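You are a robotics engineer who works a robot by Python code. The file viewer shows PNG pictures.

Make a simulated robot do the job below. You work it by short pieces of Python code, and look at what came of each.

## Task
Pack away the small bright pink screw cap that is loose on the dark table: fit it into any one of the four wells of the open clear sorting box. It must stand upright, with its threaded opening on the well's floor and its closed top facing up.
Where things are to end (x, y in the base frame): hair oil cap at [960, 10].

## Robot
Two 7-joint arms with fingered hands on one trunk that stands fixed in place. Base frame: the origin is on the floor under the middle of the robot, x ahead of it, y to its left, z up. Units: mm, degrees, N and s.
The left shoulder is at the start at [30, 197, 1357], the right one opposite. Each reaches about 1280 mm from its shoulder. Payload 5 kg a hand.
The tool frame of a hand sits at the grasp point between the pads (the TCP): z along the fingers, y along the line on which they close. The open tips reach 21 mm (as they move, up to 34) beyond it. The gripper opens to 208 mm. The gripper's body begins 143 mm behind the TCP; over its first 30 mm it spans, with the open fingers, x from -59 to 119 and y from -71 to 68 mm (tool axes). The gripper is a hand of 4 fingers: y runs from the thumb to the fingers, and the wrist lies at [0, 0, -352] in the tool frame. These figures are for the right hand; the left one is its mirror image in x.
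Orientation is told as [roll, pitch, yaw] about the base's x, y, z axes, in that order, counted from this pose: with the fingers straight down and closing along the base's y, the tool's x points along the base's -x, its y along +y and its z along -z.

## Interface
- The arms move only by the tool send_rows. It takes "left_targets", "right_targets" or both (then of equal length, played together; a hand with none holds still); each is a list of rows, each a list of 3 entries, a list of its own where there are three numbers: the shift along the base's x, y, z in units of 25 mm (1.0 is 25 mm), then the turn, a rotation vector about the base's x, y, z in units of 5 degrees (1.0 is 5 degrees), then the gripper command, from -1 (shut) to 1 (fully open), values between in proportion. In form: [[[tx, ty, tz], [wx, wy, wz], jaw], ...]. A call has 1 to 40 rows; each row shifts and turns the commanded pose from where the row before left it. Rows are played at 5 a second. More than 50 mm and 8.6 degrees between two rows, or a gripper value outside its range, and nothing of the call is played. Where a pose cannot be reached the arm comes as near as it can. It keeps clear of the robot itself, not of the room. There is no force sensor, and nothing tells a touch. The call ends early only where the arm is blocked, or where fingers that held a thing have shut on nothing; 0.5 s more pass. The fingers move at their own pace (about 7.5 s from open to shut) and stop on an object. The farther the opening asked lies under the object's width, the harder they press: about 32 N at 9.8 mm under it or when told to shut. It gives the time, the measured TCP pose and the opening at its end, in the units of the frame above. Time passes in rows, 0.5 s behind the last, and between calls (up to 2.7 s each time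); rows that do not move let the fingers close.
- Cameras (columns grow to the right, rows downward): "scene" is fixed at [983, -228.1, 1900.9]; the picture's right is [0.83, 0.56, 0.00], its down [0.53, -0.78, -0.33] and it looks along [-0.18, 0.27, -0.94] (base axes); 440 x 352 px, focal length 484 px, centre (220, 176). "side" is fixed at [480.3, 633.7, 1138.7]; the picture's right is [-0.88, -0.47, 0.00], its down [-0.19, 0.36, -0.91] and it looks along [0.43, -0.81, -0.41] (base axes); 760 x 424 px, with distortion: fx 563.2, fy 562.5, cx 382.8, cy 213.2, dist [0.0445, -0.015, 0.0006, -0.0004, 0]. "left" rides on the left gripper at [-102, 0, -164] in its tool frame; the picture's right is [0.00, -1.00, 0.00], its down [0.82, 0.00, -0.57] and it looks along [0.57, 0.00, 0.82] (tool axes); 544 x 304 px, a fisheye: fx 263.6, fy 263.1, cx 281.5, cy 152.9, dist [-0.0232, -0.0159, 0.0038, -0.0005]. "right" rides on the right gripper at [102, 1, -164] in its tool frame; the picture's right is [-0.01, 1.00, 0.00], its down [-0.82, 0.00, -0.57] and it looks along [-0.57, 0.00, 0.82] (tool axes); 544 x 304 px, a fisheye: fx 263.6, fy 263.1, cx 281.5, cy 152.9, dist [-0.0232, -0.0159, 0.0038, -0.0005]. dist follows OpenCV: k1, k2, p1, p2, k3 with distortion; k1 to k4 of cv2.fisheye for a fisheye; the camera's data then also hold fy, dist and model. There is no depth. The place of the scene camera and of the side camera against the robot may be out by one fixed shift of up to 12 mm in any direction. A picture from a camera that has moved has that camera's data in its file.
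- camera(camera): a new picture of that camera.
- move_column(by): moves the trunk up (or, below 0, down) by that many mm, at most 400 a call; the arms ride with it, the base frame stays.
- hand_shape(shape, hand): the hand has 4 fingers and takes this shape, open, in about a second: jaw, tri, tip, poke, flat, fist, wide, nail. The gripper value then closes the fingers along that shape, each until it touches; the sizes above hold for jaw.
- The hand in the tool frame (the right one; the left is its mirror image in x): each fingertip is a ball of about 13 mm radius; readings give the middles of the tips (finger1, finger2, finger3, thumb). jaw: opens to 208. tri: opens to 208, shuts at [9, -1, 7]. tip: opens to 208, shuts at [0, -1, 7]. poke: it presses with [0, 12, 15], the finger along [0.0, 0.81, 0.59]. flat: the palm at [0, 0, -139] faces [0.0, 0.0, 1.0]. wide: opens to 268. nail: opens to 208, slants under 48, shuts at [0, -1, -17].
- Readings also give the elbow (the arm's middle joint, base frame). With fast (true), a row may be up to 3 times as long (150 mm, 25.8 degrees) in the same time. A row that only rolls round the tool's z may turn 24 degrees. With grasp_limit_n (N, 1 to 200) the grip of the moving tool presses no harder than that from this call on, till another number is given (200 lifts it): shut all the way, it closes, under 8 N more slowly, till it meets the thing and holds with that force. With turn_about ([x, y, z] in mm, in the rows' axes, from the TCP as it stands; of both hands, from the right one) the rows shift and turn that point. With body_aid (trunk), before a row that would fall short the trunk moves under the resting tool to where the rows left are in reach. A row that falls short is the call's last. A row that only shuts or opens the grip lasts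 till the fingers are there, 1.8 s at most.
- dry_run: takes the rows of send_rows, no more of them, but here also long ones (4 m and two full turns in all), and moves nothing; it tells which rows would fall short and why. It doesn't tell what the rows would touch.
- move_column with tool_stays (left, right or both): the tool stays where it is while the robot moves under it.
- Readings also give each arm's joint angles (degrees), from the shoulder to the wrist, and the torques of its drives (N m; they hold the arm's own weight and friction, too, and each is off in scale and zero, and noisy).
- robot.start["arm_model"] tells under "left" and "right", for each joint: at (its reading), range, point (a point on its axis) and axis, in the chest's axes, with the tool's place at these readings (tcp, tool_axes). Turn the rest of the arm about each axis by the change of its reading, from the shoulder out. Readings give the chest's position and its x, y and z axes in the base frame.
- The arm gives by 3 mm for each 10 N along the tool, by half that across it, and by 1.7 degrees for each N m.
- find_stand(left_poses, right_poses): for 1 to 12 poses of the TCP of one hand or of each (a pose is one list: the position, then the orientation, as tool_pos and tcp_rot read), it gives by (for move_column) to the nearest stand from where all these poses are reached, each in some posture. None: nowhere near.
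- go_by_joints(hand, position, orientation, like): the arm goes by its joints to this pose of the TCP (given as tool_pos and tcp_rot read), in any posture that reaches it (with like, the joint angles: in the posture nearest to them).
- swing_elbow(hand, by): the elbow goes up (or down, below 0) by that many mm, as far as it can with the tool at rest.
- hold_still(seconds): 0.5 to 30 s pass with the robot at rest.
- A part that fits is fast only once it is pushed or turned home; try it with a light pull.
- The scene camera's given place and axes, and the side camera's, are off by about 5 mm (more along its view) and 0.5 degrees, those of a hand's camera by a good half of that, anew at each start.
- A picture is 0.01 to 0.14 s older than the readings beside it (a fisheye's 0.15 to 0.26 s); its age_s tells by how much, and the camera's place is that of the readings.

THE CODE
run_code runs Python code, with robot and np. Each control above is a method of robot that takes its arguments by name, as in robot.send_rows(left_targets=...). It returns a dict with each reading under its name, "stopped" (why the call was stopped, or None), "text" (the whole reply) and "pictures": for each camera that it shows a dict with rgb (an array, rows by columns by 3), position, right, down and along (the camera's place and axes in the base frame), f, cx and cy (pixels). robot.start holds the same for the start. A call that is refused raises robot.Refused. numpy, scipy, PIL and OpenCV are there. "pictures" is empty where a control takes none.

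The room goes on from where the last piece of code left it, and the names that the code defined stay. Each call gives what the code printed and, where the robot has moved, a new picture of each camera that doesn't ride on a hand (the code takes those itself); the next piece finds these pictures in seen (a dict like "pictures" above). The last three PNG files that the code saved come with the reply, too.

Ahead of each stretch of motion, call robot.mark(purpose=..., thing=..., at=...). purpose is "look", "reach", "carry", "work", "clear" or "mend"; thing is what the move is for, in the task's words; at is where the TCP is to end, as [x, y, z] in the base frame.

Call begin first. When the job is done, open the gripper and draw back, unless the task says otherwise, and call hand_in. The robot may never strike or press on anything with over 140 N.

Request:
begin()

```text
The code runs in /workdir/runs/start0.
t: 0.0
left_tool_pos: [782.3, 321.5, 942.9]
left_tcp_rot: [-0.1, 0.1, 0.1]
left_width: 207.8
left_shape: jaw
left_fingertips: [[-36.4, 116.8, 8.3], [0.2, 117.1, 8.6], [36.7, 116.7, 8.1], [0.8, -119.4, 5.8]]
left_joint angles: [2.1, 53.1, -13.3, 80.5, -13.1, 44.2, 89.3]
left_joint torques: [-19.36, -54.87, 13.05, -18.64, -0.47, -0.56, 0.44]
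left_elbow: [435.1, 305.6, 1589.7]
right_tool_pos: [757.9, -242.2, 890.8]
right_tcp_rot: [0.0, 0.1, 0.0]
right_width: 207.8
right_shape: jaw
right_fingertips: [[36.7, 116.1, 8.5], [0.6, 115.7, 8.9], [-36.6, 115.9, 9.9], [0.3, -119.3, 5.9]]
right_joint angles: [1.4, 56.0, -7.4, 86.1, -22.7, 38.2, -77.5]
right_joint torques: [-23.16, -39.54, 8.33, -13.76, -0.01, 0.54, -0.24]
right_elbow: [451.0, -290.4, 1570.8]
trunk travel left (down, up): [-209.0, 281.0]
chest position: [6.9, -0.6, 1354.7]
chest axes: [[1.0, -0.0002, -0.005], [0.0002, 1.0, -0.0003], [0.005, 0.0003, 1.0]]
at 0 s; pictures: scene, side
```

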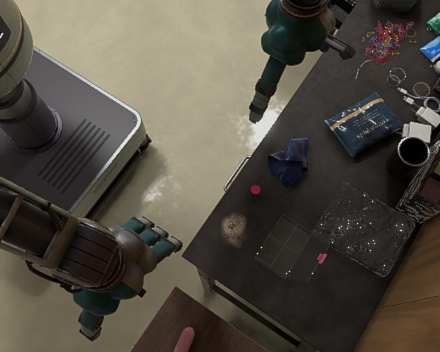

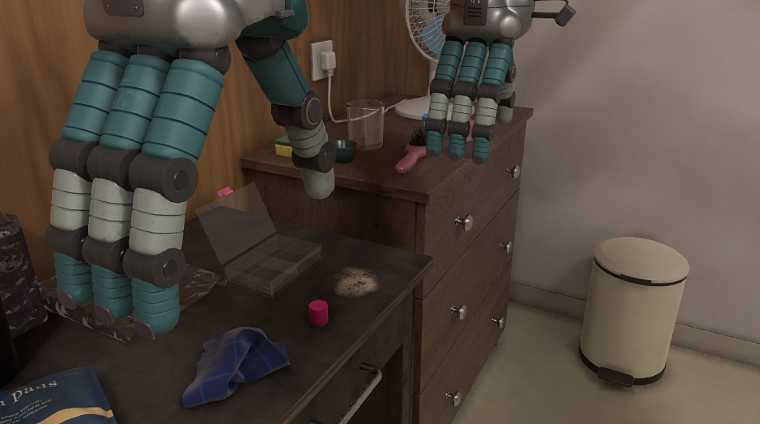

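```python
from PIL import Image
import cv2, json
st=robot.start
print(st.keys())
for k,p in st['pictures'].items():
    print(k,{a:b for a,b in p.items() if a!='rgb'})
print(json.dumps(st['arm_model']))
def crop(p,box,s,name):
    im=Image.fromarray(np.asarray(p['rgb']).astype(np.uint8)).crop(box)
    im=im.resize((im.width*s,im.height*s),Image.BICUBIC); im.save(name)
crop(st['pictures']['scene'],(215,160,375,310),6,'a.png')
crop(st['pictures']['side'],(180,170,400,340),5,'b.png')
```

```text
dict_keys(['stopped', 'text', 't', 'left_tool_pos', 'left_tcp_rot', 'left_width', 'left_shape', 'left_fingertips', 'left_joint angles', 'left_joint torques', 'left_elbow', 'right_tool_pos', 'right_tcp_rot', 'right_width', 'right_shape', 'right_fingertips', 'right_joint angles', 'right_joint torques', 'right_elbow', 'trunk travel left (down, up)', 'chest position', 'chest axes', 'pictures', 'arm_model'])
scene {'position': array([ 983. , -228.1, 1900.9]), 'right': array([0.8301, 0.5577, 0.    ]), 'down': array([ 0.527 , -0.7844, -0.3271]), 'along': array([-0.1824,  0.2715, -0.945 ]), 'f': 483.6, 'cx': 220.0, 'cy': 176.0, 'age_s': 0.061}
right {'position': array([ 655.9, -240.1, 1055. ]), 'right': array([5.6e-03, 1.0e+00, 8.0e-04]), 'down': array([ 0.8213, -0.0051,  0.5706]), 'along': array([ 0.5706, -0.0026, -0.8213]), 'f': 263.6, 'cx': 281.5, 'cy': 152.9, 'fy': 263.1, 'dist': array([-0.0232, -0.0159,  0.0038, -0.0005]), 'model': 'fisheye', 'age_s': 0.163}
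left {'position': array([ 884.5,  322.8, 1107. ]), 'right': array([ 0.0056, -1.    ,  0.0011]), 'down': array([-0.8203, -0.004 ,  0.572 ]), 'along': array([-0.5719, -0.004 , -0.8203]), 'f': 263.6, 'cx': 281.5, 'cy': 152.9, 'fy': 263.1, 'dist': array([-0.0232, -0.0159,  0.0038, -0.0005]), 'model': 'fisheye', 'age_s': 0.179}
side {'position': array([ 480.3,  633.7, 1138.7]), 'right': array([-0.8829, -0.4697,  0.    ]), 'down': array([-0.1919,  0.3607, -0.9127]), 'along': array([ 0.4287, -0.8058, -0.4086]), 'f': 563.2, 'cx': 382.8, 'cy': 213.2, 'fy': 562.5, 'dist': array([ 0.0445, -0.015 ,  0.0006, -0.0004,  0.    ]), 'model': 'radial', 'age_s': 0.094}
{"left": {"at": [2.13, 53.09, -13.28, 80.51, -13.13, 44.16, 89.31], "range": [[-129.0, 129.0], [-84.0, 118.0], [-147.0, 147.0], [2.0, 147.0], [-164.0, 164.0], [-115.0, 115.0], [-172.0, 172.0]], "point": [[24.0, 135.5, -165.3], [23.2, 196.5, 1.9], [137.5, 230.0, 82.0], [429.1, 306.9, 233.8], [558.2, 318.3, 162.7], [769.3, 320.8, -50.8], [769.9, 320.8, -120.8]], "axis": [[-0.0047, 0.3426, 0.9395], [-0.0354, 0.9388, -0.3426], [-0.7963, -0.2336, -0.558], [-0.1732, 0.9718, -0.1597], [-0.7029, -0.0084, 0.7112], [-0.0119, 0.9999, 0.0], [-0.0089, -0.0001, 1.0]], "slides": [false, false, false, false, false, false, false], "tcp": [772.4, 320.8, -403.0], "tool_axes": [[-1.0, 0.0001, -0.0089], [0.0001, 1.0, 0.0001], [0.0089, 0.0001, -1.0]]}, "right": {"at": [1.4, 56.01, -7.38, 86.05, -22.7, 38.19, -77.52], "range": [[-129.0, 129.0], [-84.0, 118.0], [-147.0, 147.0], [2.0, 147.0], [-164.0, 164.0], [-115.0, 115.0], [-172.0, 172.0]], "point": [[24.0, -136.2, -165.4], [23.2, -197.3, 1.8], [141.8, -227.5, 76.7], [442.5, -291.7, 216.4], [562.6, -282.3, 131.0], [746.0, -242.1, -103.4], [746.6, -242.0, -173.4]], "axis": [[0.0047, 0.3432, -0.9393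], [0.0227, 0.939, 0.3432], [0.8263, -0.2108, 0.5222], [0.0948, 0.9661, 0.24], [0.6107, 0.134, -0.7805], [-0.216, 0.9764, -0.0014], [0.0089, 0.0006, -1.0]], "slides": [false, false, false, false, false, false, false], "tcp": [749.2, -241.8, -455.6], "tool_axes": [[-1.0, 0.0002, -0.0089], [0.0002, 1.0, 0.0006], [0.0089, 0.0006, -1.0]]}}
at 0 s; pictures: a.png, b.png
```

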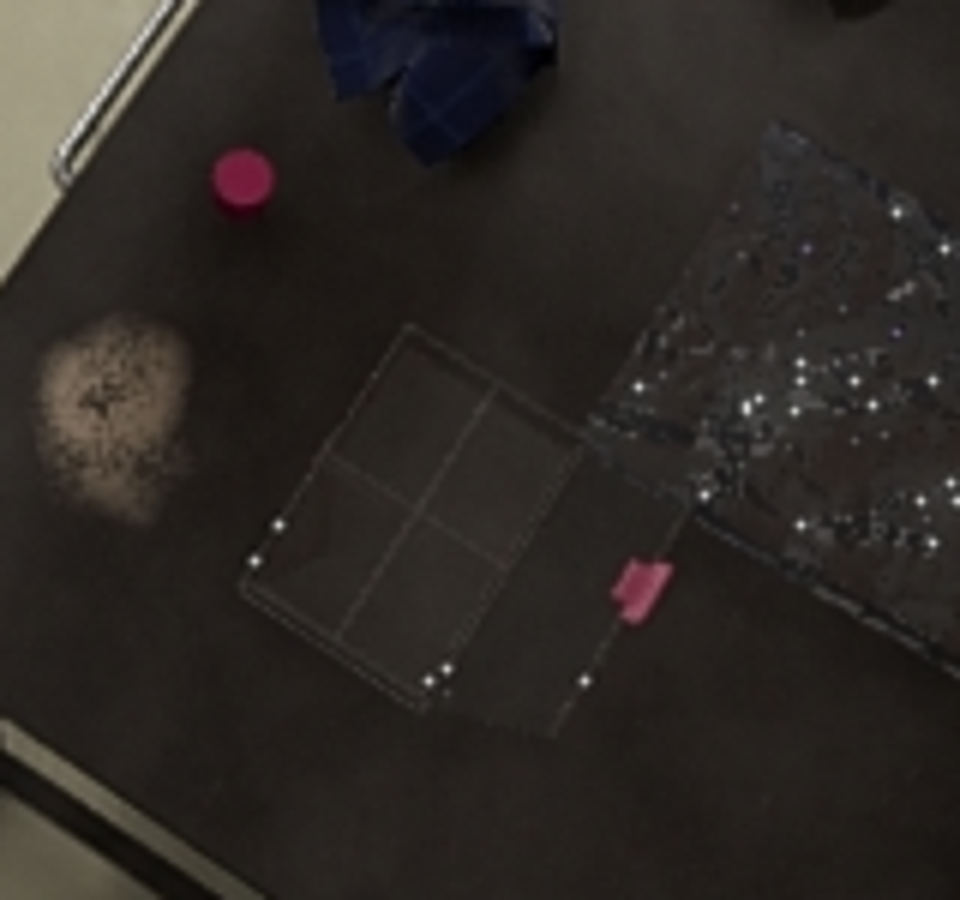

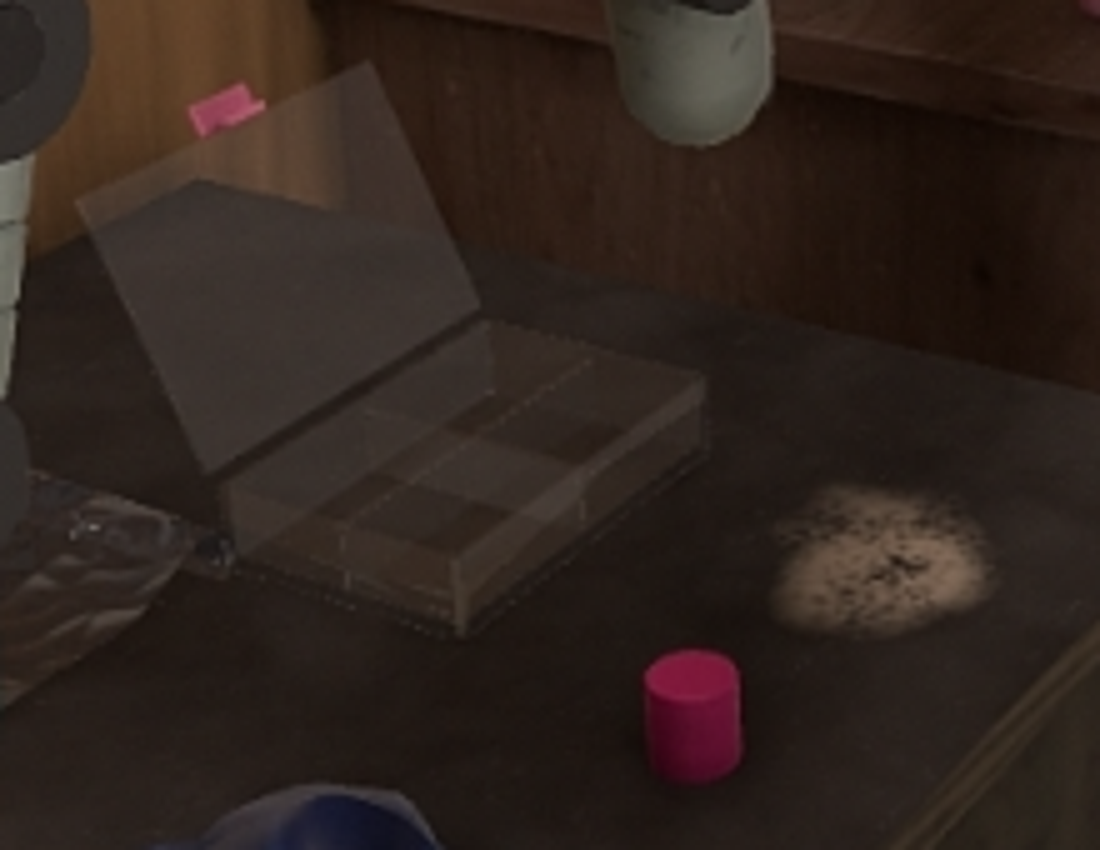

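```python
def ray(p,u,v):
    K=np.array([[p['f'],0,p['cx']],[0,p.get('fy',p['f']),p['cy']],[0,0,1.]])
    pt=np.array([[[u,v]]],float)
    m=p.get('model')
    if m=='fisheye': n=cv2.fisheye.undistortPoints(pt,K,np.array(p['dist'],float))[0,0]
    elif m=='radial': n=cv2.undistortPoints(pt,K,np.array(p['dist'],float))[0,0]
    else: n=np.array([(u-p['cx'])/p['f'],(v-p['cy'])/p['f']])
    d=np.array(p['right'])*n[0]+np.array(p['down'])*n[1]+np.array(p['along'])
    return np.array(p['position'],float),d/np.linalg.norm(d)
def proj(p,X):
    X=np.atleast_2d(np.array(X,float))-p['position']
    c=np.stack([X@p['right'],X@p['down'],X@p['along']],1)
    K=np.array([[p['f'],0,p['cx']],[0,p.get('fy',p['f']),p['cy']],[0,0,1.]])
    m=p.get('model')
    if m=='fisheye': return cv2.fisheye.projectPoints(c[None],np.zeros(3),np.zeros(3),K,np.array(p['dist'],float))[0][0]
    return cv2.projectPoints(c,np.zeros(3),np.zeros(3),K,np.array(p.get('dist',np.zeros(5)),float))[0][:,0]
def tri(*rs):
    A=np.zeros((3,3));b=np.zeros(3)
    for o,d in rs:
        M=np.eye(3)-np.outer(d,d);A+=M;b+=M@o
    X=np.linalg.solve(A,b)
    return X.round(1),[round(float(np.linalg.norm(np.cross(X-o,d))),1) for o,d in rs]
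def onz(p,u,v,z):
    o,d=ray(p,u,v);return (o+d*(z-o[2])/d[2]).round(1)
P=st['pictures'];sc=P['scene'];sd=P['side']
A=lambda x,y:(215+x/6,160+y/6)
B=lambda x,y:(180+x/5,170+y/5)
for n,a,b in [('captop',(243,178),(692,675)),('c near left',(410,325),(458,558)),('c near right',(240,585),(704,375)),('far right',(425,703),(487,320)),('far left',(586,440),(224,484)),('latch',(643,590),(226,108)),('lid r',(555,735),(369,63)),('lid l',(695,510),(76,203))]:
    print(n,tri(ray(sc,*A(*a)),ray(sd,*B(*b))))
print('table corner',tri(ray(sc,183,256),ray(sd,433,258)))
for k in ('left','right'):
    crop(P[k],(0,0,544,304),2,k+'.png')
```

```text
captop (array([849.2, 126.2, 729.6]), [3.5, 3.5])
c near left (array([940.3, 109.5, 730.6]), [5.0, 5.0])
c near right (array([941.5, -19. , 728.7]), [2.6, 2.6])
far right (array([1027.4,  -18.2,  728.8]), [3.5, 3.5])
far left (array([1026. ,  108.1,  731.1]), [4.6, 4.6])
latch (array([1069. ,   45.4,  819. ]), [4.4, 4.4])
lid r (array([1068.6,  -17.8,  812.3]), [5.3, 5.3])
lid l (array([1076.8,   91.9,  803. ]), [2.6, 2.6])
table corner (array([ 788.7, -110.6,  700. ]), [3.8, 3.8])
at 0 s; pictures: left.png, right.png
```

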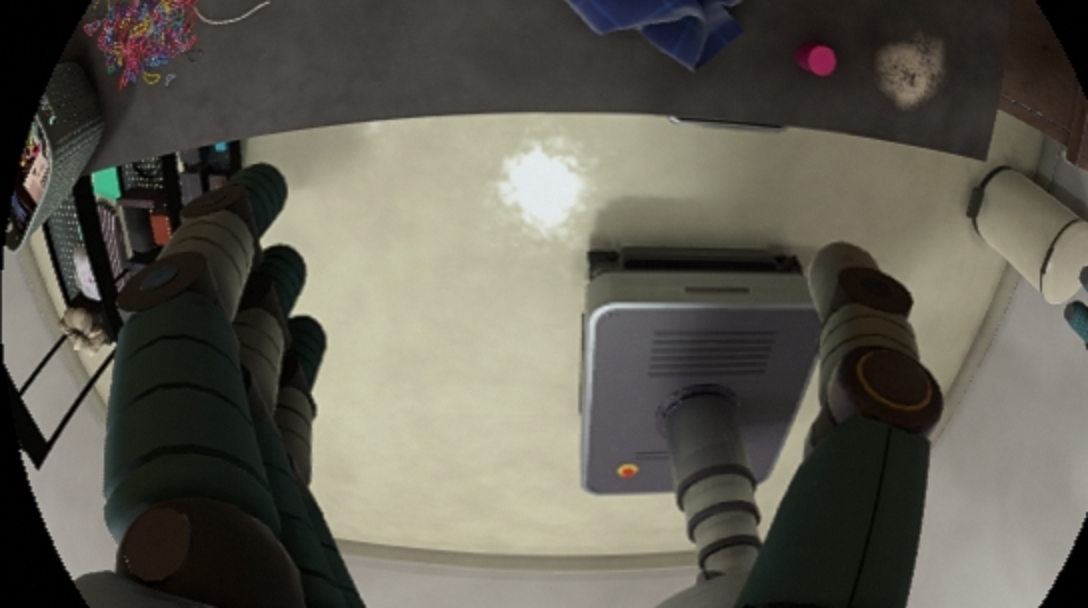

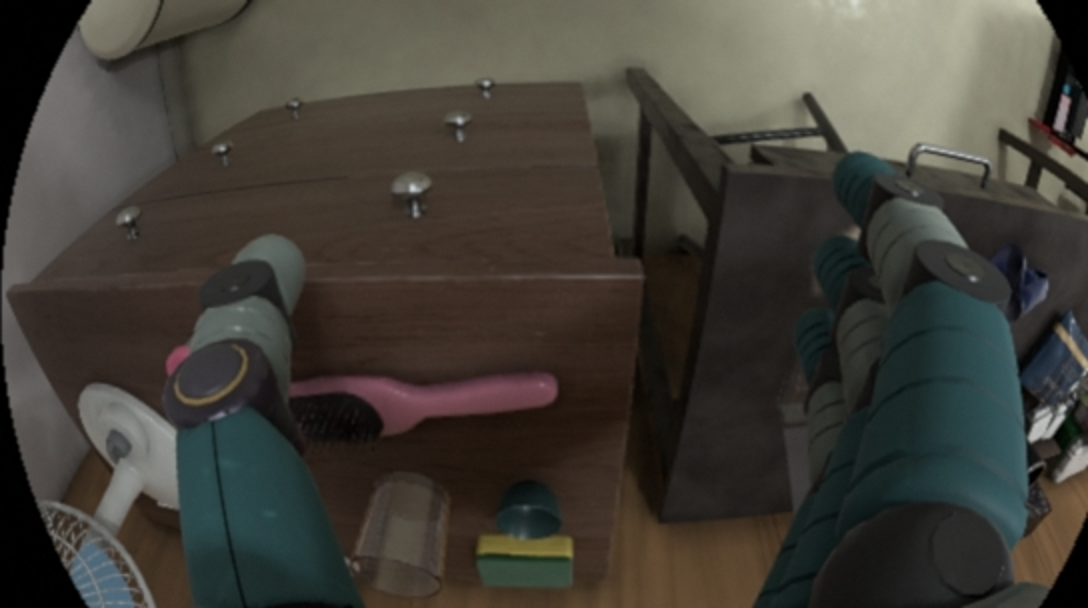

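```python
def avg(cam,n=8):
    ps=[robot.camera(camera=cam)['pictures'][cam] for i in range(n)]
    p=dict(ps[-1]);p['rgb']=np.mean([np.asarray(q['rgb'],float) for q in ps],0);return p
def crop(p,box,s,name,g=1.0,gain=1.0):
    a=np.asarray(p['rgb'],np.float32)[box[1]:box[3],box[0]:box[2]]
    a=cv2.resize(a,None,fx=s,fy=s,interpolation=cv2.INTER_CUBIC)
    a=255*np.clip(a*gain/255,0,1)**g
    Image.fromarray(a.astype(np.uint8)).save(name)
r=robot.camera(camera='side');print(r['text'])
sd=avg('side');sc=avg('scene');lf0=avg('left')
crop(sd,(30,240,200,350),6,'a.png',0.7)
crop(sd,(210,220,340,335),8,'b.png',0.8,2)
crop(sc,(240,175,330,290),8,'c.png',0.8,2)
print(robot.camera(camera='side')['text'])
```

```text
taken
taken
at 0 s; pictures: a.png, b.png, c.png
```

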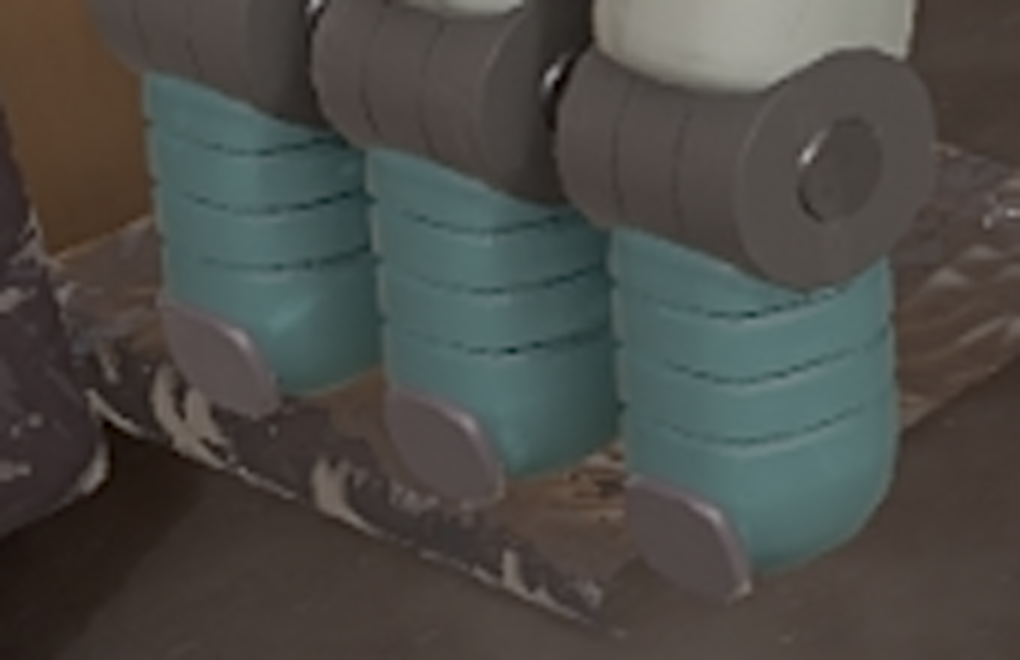

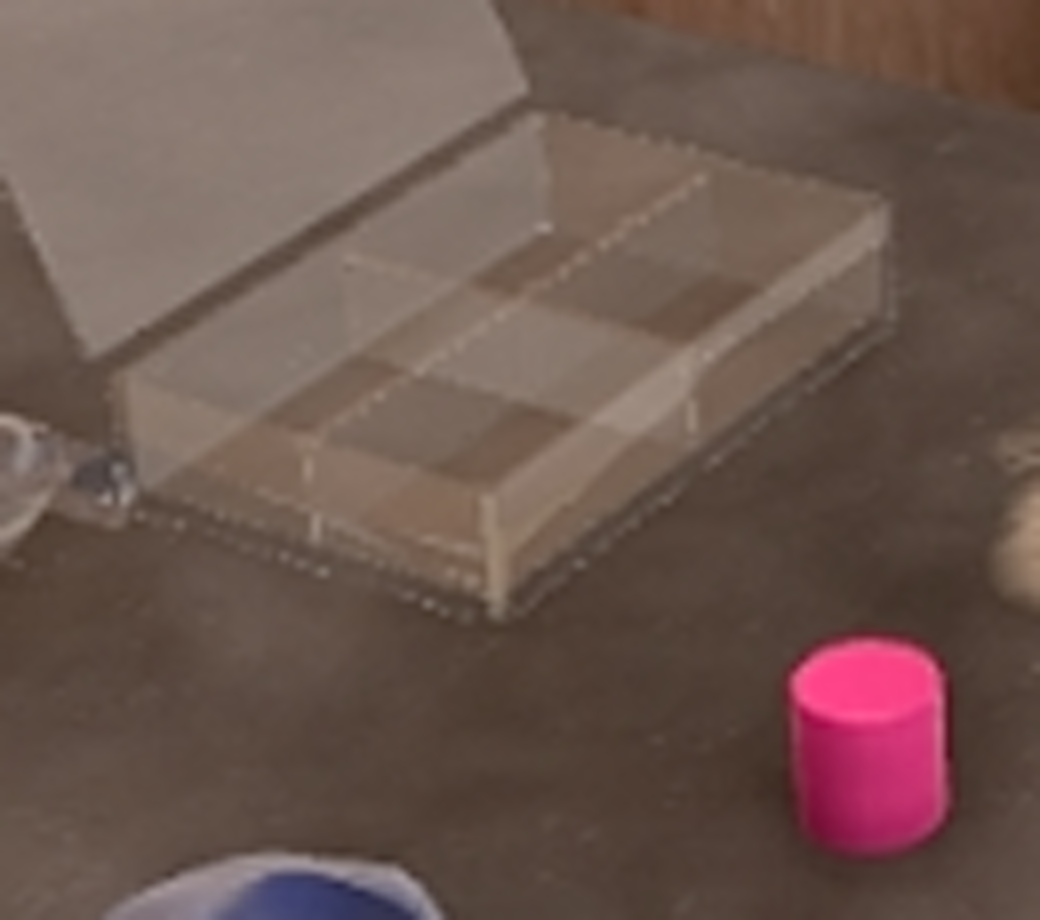

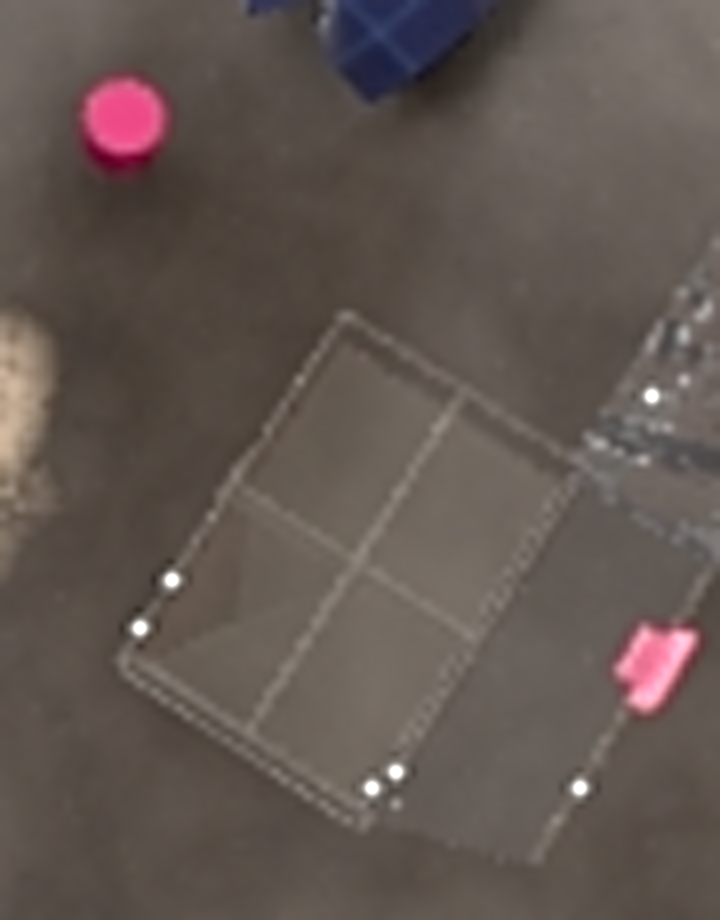

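```python
B=lambda x,y:(210+x/8,220+y/8)
C=lambda x,y:(240+x/8,175+y/8)
for n,a,b in [('captop',(125,116),(868,681)),('near left',(346,314),(491,492)),('near right',(122,657),(886,203)),('far right',(366,812),(540,113)),('far left',(583,465),(118,378)),('cross',(358,562),(522,300)),('div left',(462,395),(312,438)),('div right',(248,735),(706,176)),('div far',(478,637),(343,258)),('div near',(238,487),(692,345))]:
    print(n,tri(ray(sc,*C(*a)),ray(sd,*B(*b))))
def zat(p,u,v,xy):
    o,d=ray(p,u,v);t=(np.array(xy)-o[:2])@d[:2]/(d[:2]@d[:2]);return (o+t*d).round(1)
for n,b,t in [('cap',(871,810),(868,681)),('nl',(497,622),(491,492)),('nr',(892,325),(888,203)),('fl',(128,510),(116,378)),('div',(318,545),(312,438)),('fr',(548,228),(540,113))]:
    q=onz(sd,*B(*b),703);print(n,q,zat(sd,*B(*t),q[:2]))
crop(lf0,(385,10,435,50),16,'a.png')
def pink(p,box,thr=60):
    a=np.asarray(p['rgb'],float)[box[1]:box[3],box[0]:box[2]]
    return a[...,0]-a[...,1]
print(tri(ray(lf0,821/2,60/2),ray(sd,*B(868,681))),tri(ray(lf0,821/2,60/2),ray(sc,*C(125,116))))
```

```text
captop (array([849.1, 126.6, 729.7]), [3.8, 3.8])
near left (array([940.5, 109.3, 730.7]), [4.7, 4.7])
near right (array([941.3, -18. , 728.5]), [2.9, 2.9])
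far right (array([1026.3,  -17.1,  729.3]), [3.6, 3.6])
far left (array([1026. ,  108.8,  730.7]), [4.9, 4.9])
cross (array([984. ,  45.7, 726.9]), [4.9, 4.9])
div left (array([983.2, 107.2, 728.9]), [5.5, 5.5])
div right (array([984.9, -16.5, 724.9]), [3.7, 3.7])
div far (array([1026.5,   46.6,  725.8]), [4.8, 4.8])
div near (array([942.4,  45.8, 727.8]), [3.4, 3.4])
cap [847.6 123.3 703. ] [847.1 122.9 728.1]
nl [938.  106.6 703. ] [937.3 106.  729.5]
nr [936.7 -16.4 703. ] [936.4 -16.6 730.3]
fl [1021.8  107.9  703. ] [1021.2  107.3  730.7]
div [982.9 101.2 703. ] [982.2 100.5 725.3]
fr [1022.8  -17.8  703. ] [1022.5  -18.   729.5]
(array([848.6, 123.4, 726.7]), [1.8, 1.8]) (array([851.3, 128. , 732.1]), [1.2, 1.2])
at 0 s; pictures: a.png
```

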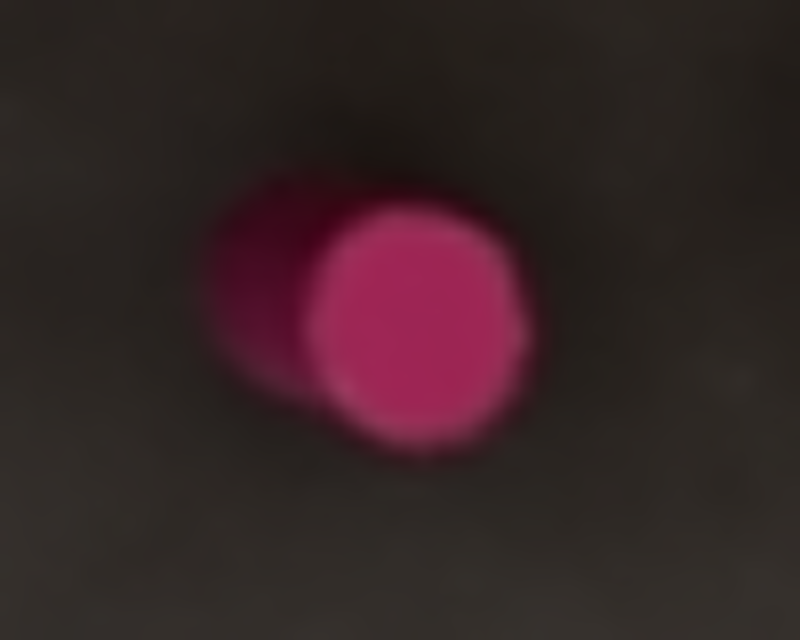

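```python
from scipy.spatial.transform import Rotation as Ro
G=lambda w:-1+2*w/208
def show(r):
    for k in ('t','stopped','left_tool_pos','left_tcp_rot','left_width','left_fingertips','left_joint torques'): print(k,r.get(k))
def Rtool(r):
    return Ro.from_euler('xyz',r['left_tcp_rot'],degrees=True).as_matrix()@np.diag([-1,1,-1.])
def tips(r):
    return (np.array(r['left_tool_pos'])+np.array(r['left_fingertips'])@Rtool(r).T).round(1)
def line(d,n,g,rot=(0,0,0)):
    s=np.linspace(0,1,n+1);s=s*s*(3-2*s)
    return [[list(np.array(d,float)*k/25),list(np.array(rot,float)*k/5),float(g)] for k in np.diff(s)]
goal=np.array([849,125,785.])
rows=line(goal-np.array(st['left_tool_pos']),26,G(46))
print(robot.dry_run(left_targets=rows+[[[0,0,-2],[0,0,0],G(46)],[[113/25,-4,0],[0,0,0],G(46)]])['text'])
robot.mark(purpose='reach',thing='pink screw cap',at=[849,125,735])
r=robot.hand_shape(shape='tip',hand='left');show(r)
r=robot.send_rows(left_targets=rows);show(r);print(tips(r))
lf1=avg('left',4);crop(lf1,(0,0,544,304),2,'left.png')
```

```text
left hand would fall short: row 28 (row 28: the arm is stretched; short by 74.0 mm and 0.0 degrees; no clear posture reaches the last pose from here; it does with the tool turned by [0.0, -30.0, 0.0] degrees about the base axes; with body_aid the robot looks for a place from which the rows are in reach)
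left fingertips at the last pose, as now bent (base frame): [[998.0, 141.0, 729.0], [961.0, 141.0, 729.0], [924.0, 141.0, 729.0], [960.0, -96.0, 731.0]]
t 0.9
stopped None
left_tool_pos [782.1, 321.4, 942.9]
left_tcp_rot [-0.1, 0.1, 0.1]
left_width 207.9
left_fingertips [[-37.0, 162.2, -17.4], [0.2, 117.1, 8.6], [36.6, 162.0, -17.8], [0.8, -119.4, 5.8]]
left_joint torques [-19.69, -54.45, 13.26, -18.92, -0.57, -0.57, 0.5]
t 7.3
stopped None
left_tool_pos [847.9, 124.2, 787.9]
left_tcp_rot [-0.1, 0.1, 0.1]
left_width 47.2
left_fingertips [[-37.8, 164.2, -19.0], [0.2, 36.0, 8.3], [37.1, 163.9, -19.1], [0.2, -39.1, 5.9]]
left_joint torques [-21.11, -60.2, 11.85, -19.09, -0.46, -0.47, 0.5]
[[885.4 288.5 806.5]
 [847.6 160.2 779.5]
 [810.5 288.1 806.8]
 [847.8  85.1 782.1]]
at 7 s; pictures: scene, side, left.png
```

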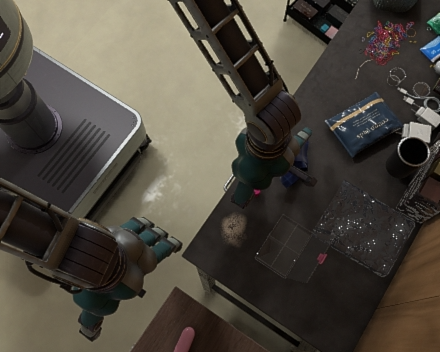

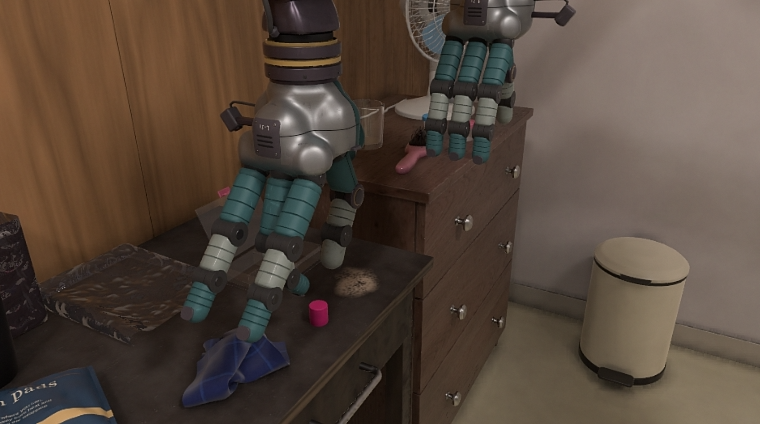

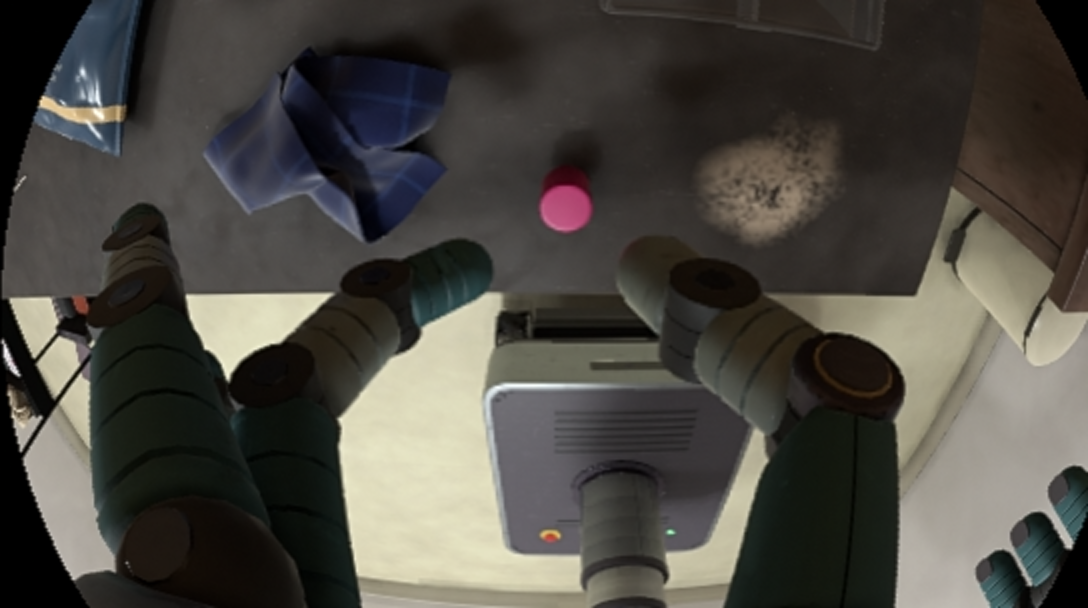

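```python
r1=r
print(r['text'])
print(robot.find_stand(left_poses=[[849,125,735,0,0,0],[962,20,735,0,0,0],[962,20,790,0,0,0]])['text'])
sd1=avg('side')
crop(sd1,(240,170,380,340),6,'a.png',0.8,1.6)
crop(lf1,(190,70,380,190),6,'b.png',0.8,1.6)
crop(lf1,(290,0,450,40),7,'c.png',0.8,1.6)
print({a:b for a,b in lf1.items() if a!='rgb'})
T=tips(r1)
print((proj(lf1,T)-[190,70])*6,(proj(sd1,T)-[240,170])*6)
```

```text
t: 7.3
left_tool_pos: [847.9, 124.2, 787.9]
left_tcp_rot: [-0.1, 0.1, 0.1]
left_width: 47.2
left_shape: tip
left_fingertips: [[-37.8, 164.2, -19.0], [0.2, 36.0, 8.3], [37.1, 163.9, -19.1], [0.2, -39.1, 5.9]]
left_joint angles: [-6.3, 77.8, -13.7, 59.3, -9.5, 44.6, 100.0]
left_joint torques: [-21.11, -60.2, 11.85, -19.09, -0.46, -0.47, 0.5]
left_elbow: [506.3, 176.5, 1427.5]
right_tool_pos: [757.8, -242.6, 890.9]
right_tcp_rot: [0.0, 0.1, 0.0]
right_width: 207.8
right_shape: jaw
right_fingertips: [[36.7, 116.1, 8.5], [0.6, 115.7, 8.9], [-36.6, 115.9, 9.9], [0.3, -119.3, 5.9]]
right_joint angles: [1.4, 56.0, -7.4, 86.1, -22.7, 38.3, -77.5]
right_joint torques: [-23.96, -39.81, 8.22, -12.8, -0.04, 0.27, -0.06]
right_elbow: [451.0, -290.4, 1570.8]
left joints allow a turn about the tool's z of: [290.0, -90.0]
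trunk travel left (down, up): [-209.0, 281.0]
chest position: [6.3, 0.4, 1355.2]
chest axes: [[1.0, 0.0, -0.0051], [0.0, 1.0, 0.0005], [0.0051, -0.0005, 1.0]]
by: None
{'position': array([950.8, 125.1, 951.9]), 'right': array([ 0.0052, -1.    ,  0.0014]), 'down': array([-0.8193, -0.0035,  0.5732]), 'along': array([-0.5732, -0.0041, -0.8193]), 'f': 263.6, 'cx': 281.5, 'cy': 152.9, 'fy': 263.1, 'dist': array([-0.0232, -0.0159,  0.0038, -0.0005]), 'model': 'fisheye', 'age_s': 0.172}
[[-696.82746097  267.33340725]
 [ 269.326635    385.43498139]
 [-520.66264969  700.63306571]
 [ 857.12118151  397.03669656]] [[-275.09307321  843.04717122]
 [ 353.72523229  686.12919588]
 [  67.29541155  960.51112684]
 [ 553.73265583  517.83826478]]
at 7 s; pictures: scene, side, a.png, b.png, c.png
```

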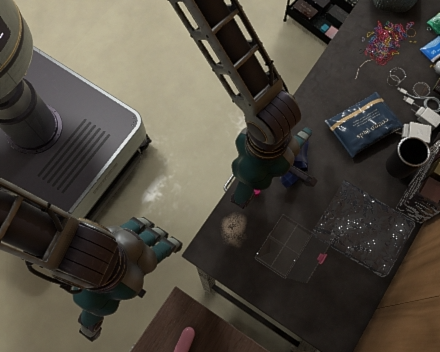

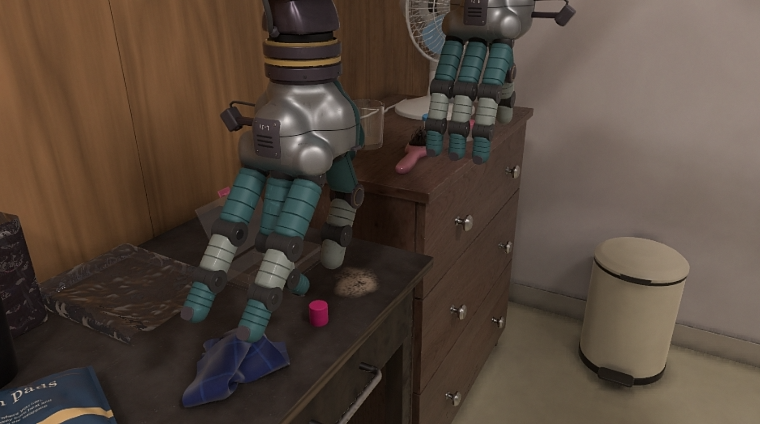

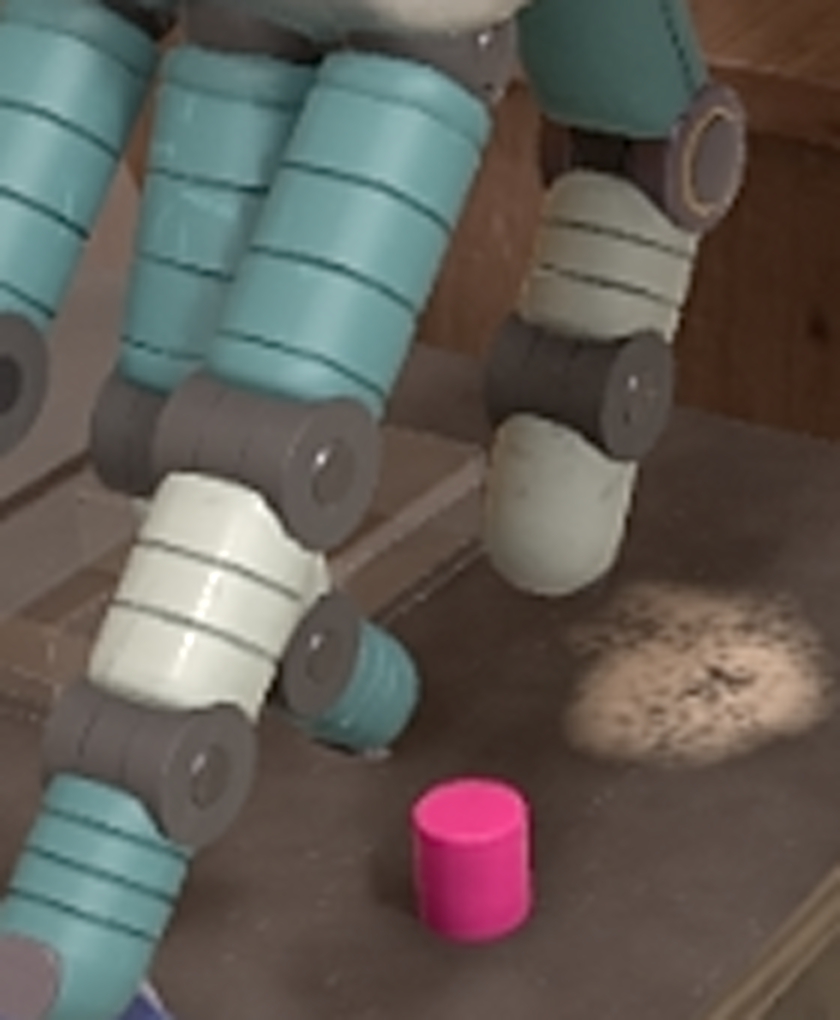

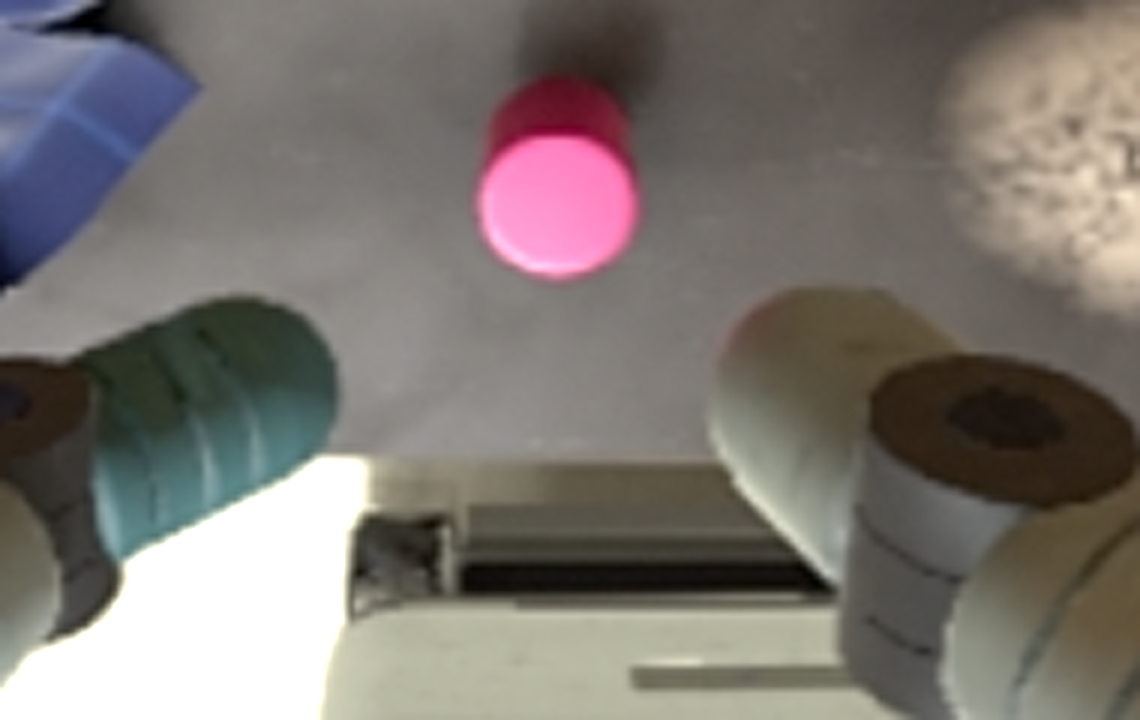

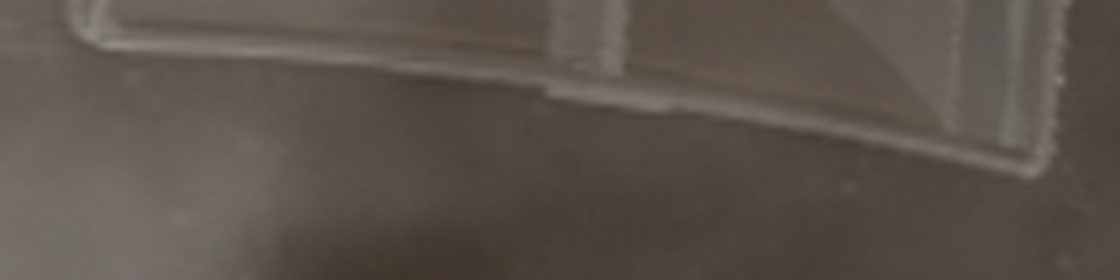

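```python
from scipy.optimize import least_squares
def corr(p,e):
    q=dict(p);M=np.stack([p['right'],p['down'],p['along']],1)
    M2=M@Ro.from_rotvec(np.radians(e[3:])).as_matrix()
    q['position']=p['position']+M@e[:3];q['right'],q['down'],q['along']=M2.T;return q
H1=lambda x,y:(190+x/6,70+y/6)
S1=lambda x,y:(240+x/6,170+y/6)
H1c=lambda x,y:(290+x/7,y/7)
pts={'cap':[849,122,728],'nl':[940,108,730],'nr':[940,-18,730],'fr':[1026,-18,730],'fl':[1026,108,730],'cross':[984,45,727],'tc':[788,-110,702]}
obs=[('sc',sc,'cap',C(125,116),.3),('sd',sd,'cap',B(868,681),.3),('lf',lf0,'cap',(385+418/16,10+326/16),.3),('lf',lf1,'cap',H1(558,205),.3),
('sc',sc,'nl',C(346,314),.4),('sd',sd,'nl',B(491,492),.6),('lf',lf1,'nl',H1c(97,44),.6),
('sc',sc,'nr',C(122,657),.4),('sd',sd,'nr',B(886,203),.6),('lf',lf1,'nr',H1c(1038,172),.6),
('sc',sc,'fr',C(366,812),.5),('sd',sd,'fr',B(540,113),.6),('sc',sc,'fl',C(583,465),.5),('sd',sd,'fl',B(118,378),.6),
('sc',sc,'cross',C(358,562),.3),('sd',sd,'cross',B(522,300),.5),
('sc',sc,'tc',(183,256),1),('sd',sd,'tc',(433,258),1),('lf',lf0,'tc',(985/2,160/2),1),('lf',lf1,'tc',(916/2,295/2),1),
('lf',lf1,T[1],H1(240,394),.7),('lf',lf1,T[3],H1(826,402),.7),('sd',sd1,T[1],S1(355,689),.7),('sd',sd1,T[3],S1(553,527),.7)]
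def BA():
    names=list(pts);ci={'sc':0,'sd':1,'lf':2}
    def res(x):
        e=x[:18].reshape(3,6);X=x[18:].reshape(-1,3);o=[]
        for c,p,n,uv,s in obs:
            Q=X[names.index(n)] if isinstance(n,str) else n
            o+=list((proj(corr(p,e[ci[c]]),Q)[0]-uv)/s)
        o+=list((e/np.array([[7,7,9,.4,.4,.4],[7,7,9,.4,.4,.4],[2,2,3,.25,.25,.25]])).ravel())
        z=[X[names.index(k),2] for k in ('nl','nr','fr','fl')];o+=list((z-np.mean(z))/.3)
        return np.array(o)
    s=least_squares(res,np.r_[np.zeros(18),np.array(list(pts.values()),float).ravel()])
    sg=np.sqrt(np.diag(np.linalg.inv(s.jac.T@s.jac)))
    print('cost',s.cost);print(s.x[:18].reshape(3,6).round(2))
    X=dict(zip(names,s.x[18:].reshape(-1,3)))
    for n,g in zip(names,sg[18:].reshape(-1,3)):print(n,X[n].round(1),g.round(1))
    print(s.fun[:2*len(obs)].round(1))
    return dict(zip(ci,s.x[:18].reshape(3,6))),X
E,X=BA()
for uv in [(368,240),(248,210),(205,152),(310,50),(448,72)]:print('cloth',onz(lf1,uv[0]/2,uv[1]/2,705))
for pit in (-20,-25):
    Rg=Ro.from_euler('y',pit,degrees=True);Rg=Ro.from_euler('x',5,degrees=True)*Rg
    rv=np.degrees(Rg.as_rotvec())
    print(pit,robot.dry_run(left_targets=[[[0,-.2,-2.3],list(rv/5),G(46)],[[0,0,2],[0,0,0],G(46)],[[113/25,-4,0],[0,0,0],G(46)],[[0,0,-2],[0,0,0],G(46)]])['text'])
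```

```text
cost 8.02135715558167
[[-2.28  2.46  0.2  -0.22 -0.26  0.01]
 [-0.93  0.51 -8.07  0.24  0.11 -0.29]
 [ 3.34 -0.74  0.21  0.03  0.12  0.16]]
cap [849.6 118.9 726.2] [0.5 0.5 0.8]
nl [941.  102.4 727.9] [0.7 0.6 1.2]
nr [941.7 -25.7 727.8] [0.8 1.  1.2]
fr [1027.3  -24.4  727.9] [1.4 1.5 1.2]
fl [1026.9  102.2  727.9] [1.3 1.3 1.2]
cross [984.8  38.4 724.9] [1.  1.1 1.4]
tc [ 787.2 -120.7  701.2] [1.4 2.  2. ]
[ 0.2  0.3 -0.   0.1  0.2  0.2 -0.1  0.  -0.3 -0.2 -0.4  0.1  0.1 -0.
  0.9 -0.3  0.9 -0.3  0.1 -0.   0.7  0.1  0.6  0.3  0.   0.1  0.   0.1
 -0.8  0.1 -0.8 -0.1 -1.2 -0.2 -0.2 -0.9  0.3  0.3 -1.  -0.9 -0.  -0.2
  0.5  0.1  0.   0.5  0.  -0.3]
cloth [822.1 232.  705. ]
cloth [845.5 307.7 705. ]
cloth [885.2 330.1 705. ]
cloth [931.2 249.  705. ]
cloth [911.7 178.4 705. ]
-20 every row is in reach
left fingertips at the last pose, as now bent (base frame): [[989.0, 180.0, 774.0], [963.0, 56.0, 725.0], [919.0, 182.0, 749.0], [963.0, -19.0, 720.0]]
-25 every row is in reach
left fingertips at the last pose, as now bent (base frame): [[986.0, 180.0, 776.0], [964.0, 56.0, 725.0], [919.0, 183.0, 745.0], [963.0, -19.0, 720.0]]
at 7 s; pictures: scene, side
```

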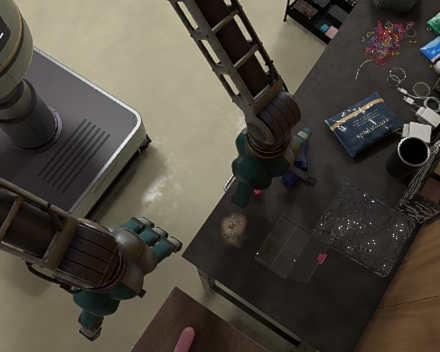

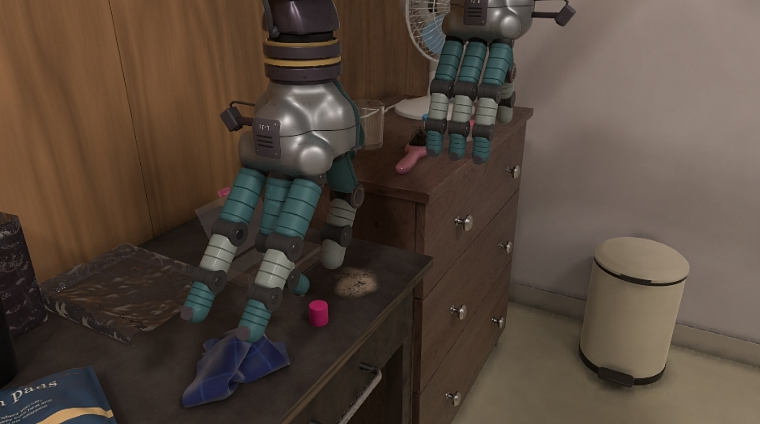

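```python
Rg=Ro.from_euler('x',5,degrees=True)*Ro.from_euler('y',-25,degrees=True)
RT=Rg.as_matrix()@np.diag([-1,1,-1.])
pin=np.array([849.6,118.9,723.0])
tcp=pin-RT@np.array([.2,-.5,7.1]);print(tcp,Rg.as_euler('xyz',degrees=True))
rv=np.degrees((Rg*Ro.from_euler('xyz',r1['left_tcp_rot'],degrees=True).inv()).as_rotvec())
robot.mark(purpose='reach',thing='pink screw cap',at=[float(v) for v in tcp.round(1)])
r2=robot.send_rows(left_targets=line(tcp-np.array(r1['left_tool_pos']),10,G(40),rv));show(r2);print(tips(r2))
lf2=avg('left',6);sd2=avg('side',6)
crop(sd2,(260,250,380,345),8,'a.png',0.8,1.6)
crop(lf2,(210,90,350,180),8,'b.png',0.8,1.6)
crop(lf2,(0,0,544,304),2,'left.png')
T2=tips(r2)
print((proj(corr(lf2,E['lf']),[T2[1],T2[3],X['cap']])-[210,90])*8,(proj(corr(sd2,E['sd']),[T2[1],T2[3],X['cap']])-[260,250])*8)
```

```text
[846.7806719  118.82990214 729.53807887] [  5.51385206 -24.89837397  -2.32729935]
t 10.3
stopped None
left_tool_pos [845.8, 117.9, 729.3]
left_tcp_rot [5.8, -25.1, -2.4]
left_width 39.3
left_fingertips [[-36.9, 164.2, -19.1], [0.3, 31.4, 7.7], [37.1, 163.9, -19.9], [0.4, -35.0, 6.3]]
left_joint torques [-18.37, -51.15, 3.85, -12.41, -0.33, -1.43, 0.28]
[[870.9 278.4 777.2]
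 [848.8 149.8 725.1]
 [803.6 280.9 746.5]
 [848.2  83.6 720.3]]
[[214.74835148 363.63248892]
 [913.79293333 373.13591096]
 [536.17301987 359.20496269]] [[363.55983425 542.56018063]
 [591.09280117 372.577785  ]
 [467.9824565  441.203361  ]]
at 10 s; pictures: scene, side, a.png, b.png, left.png
```

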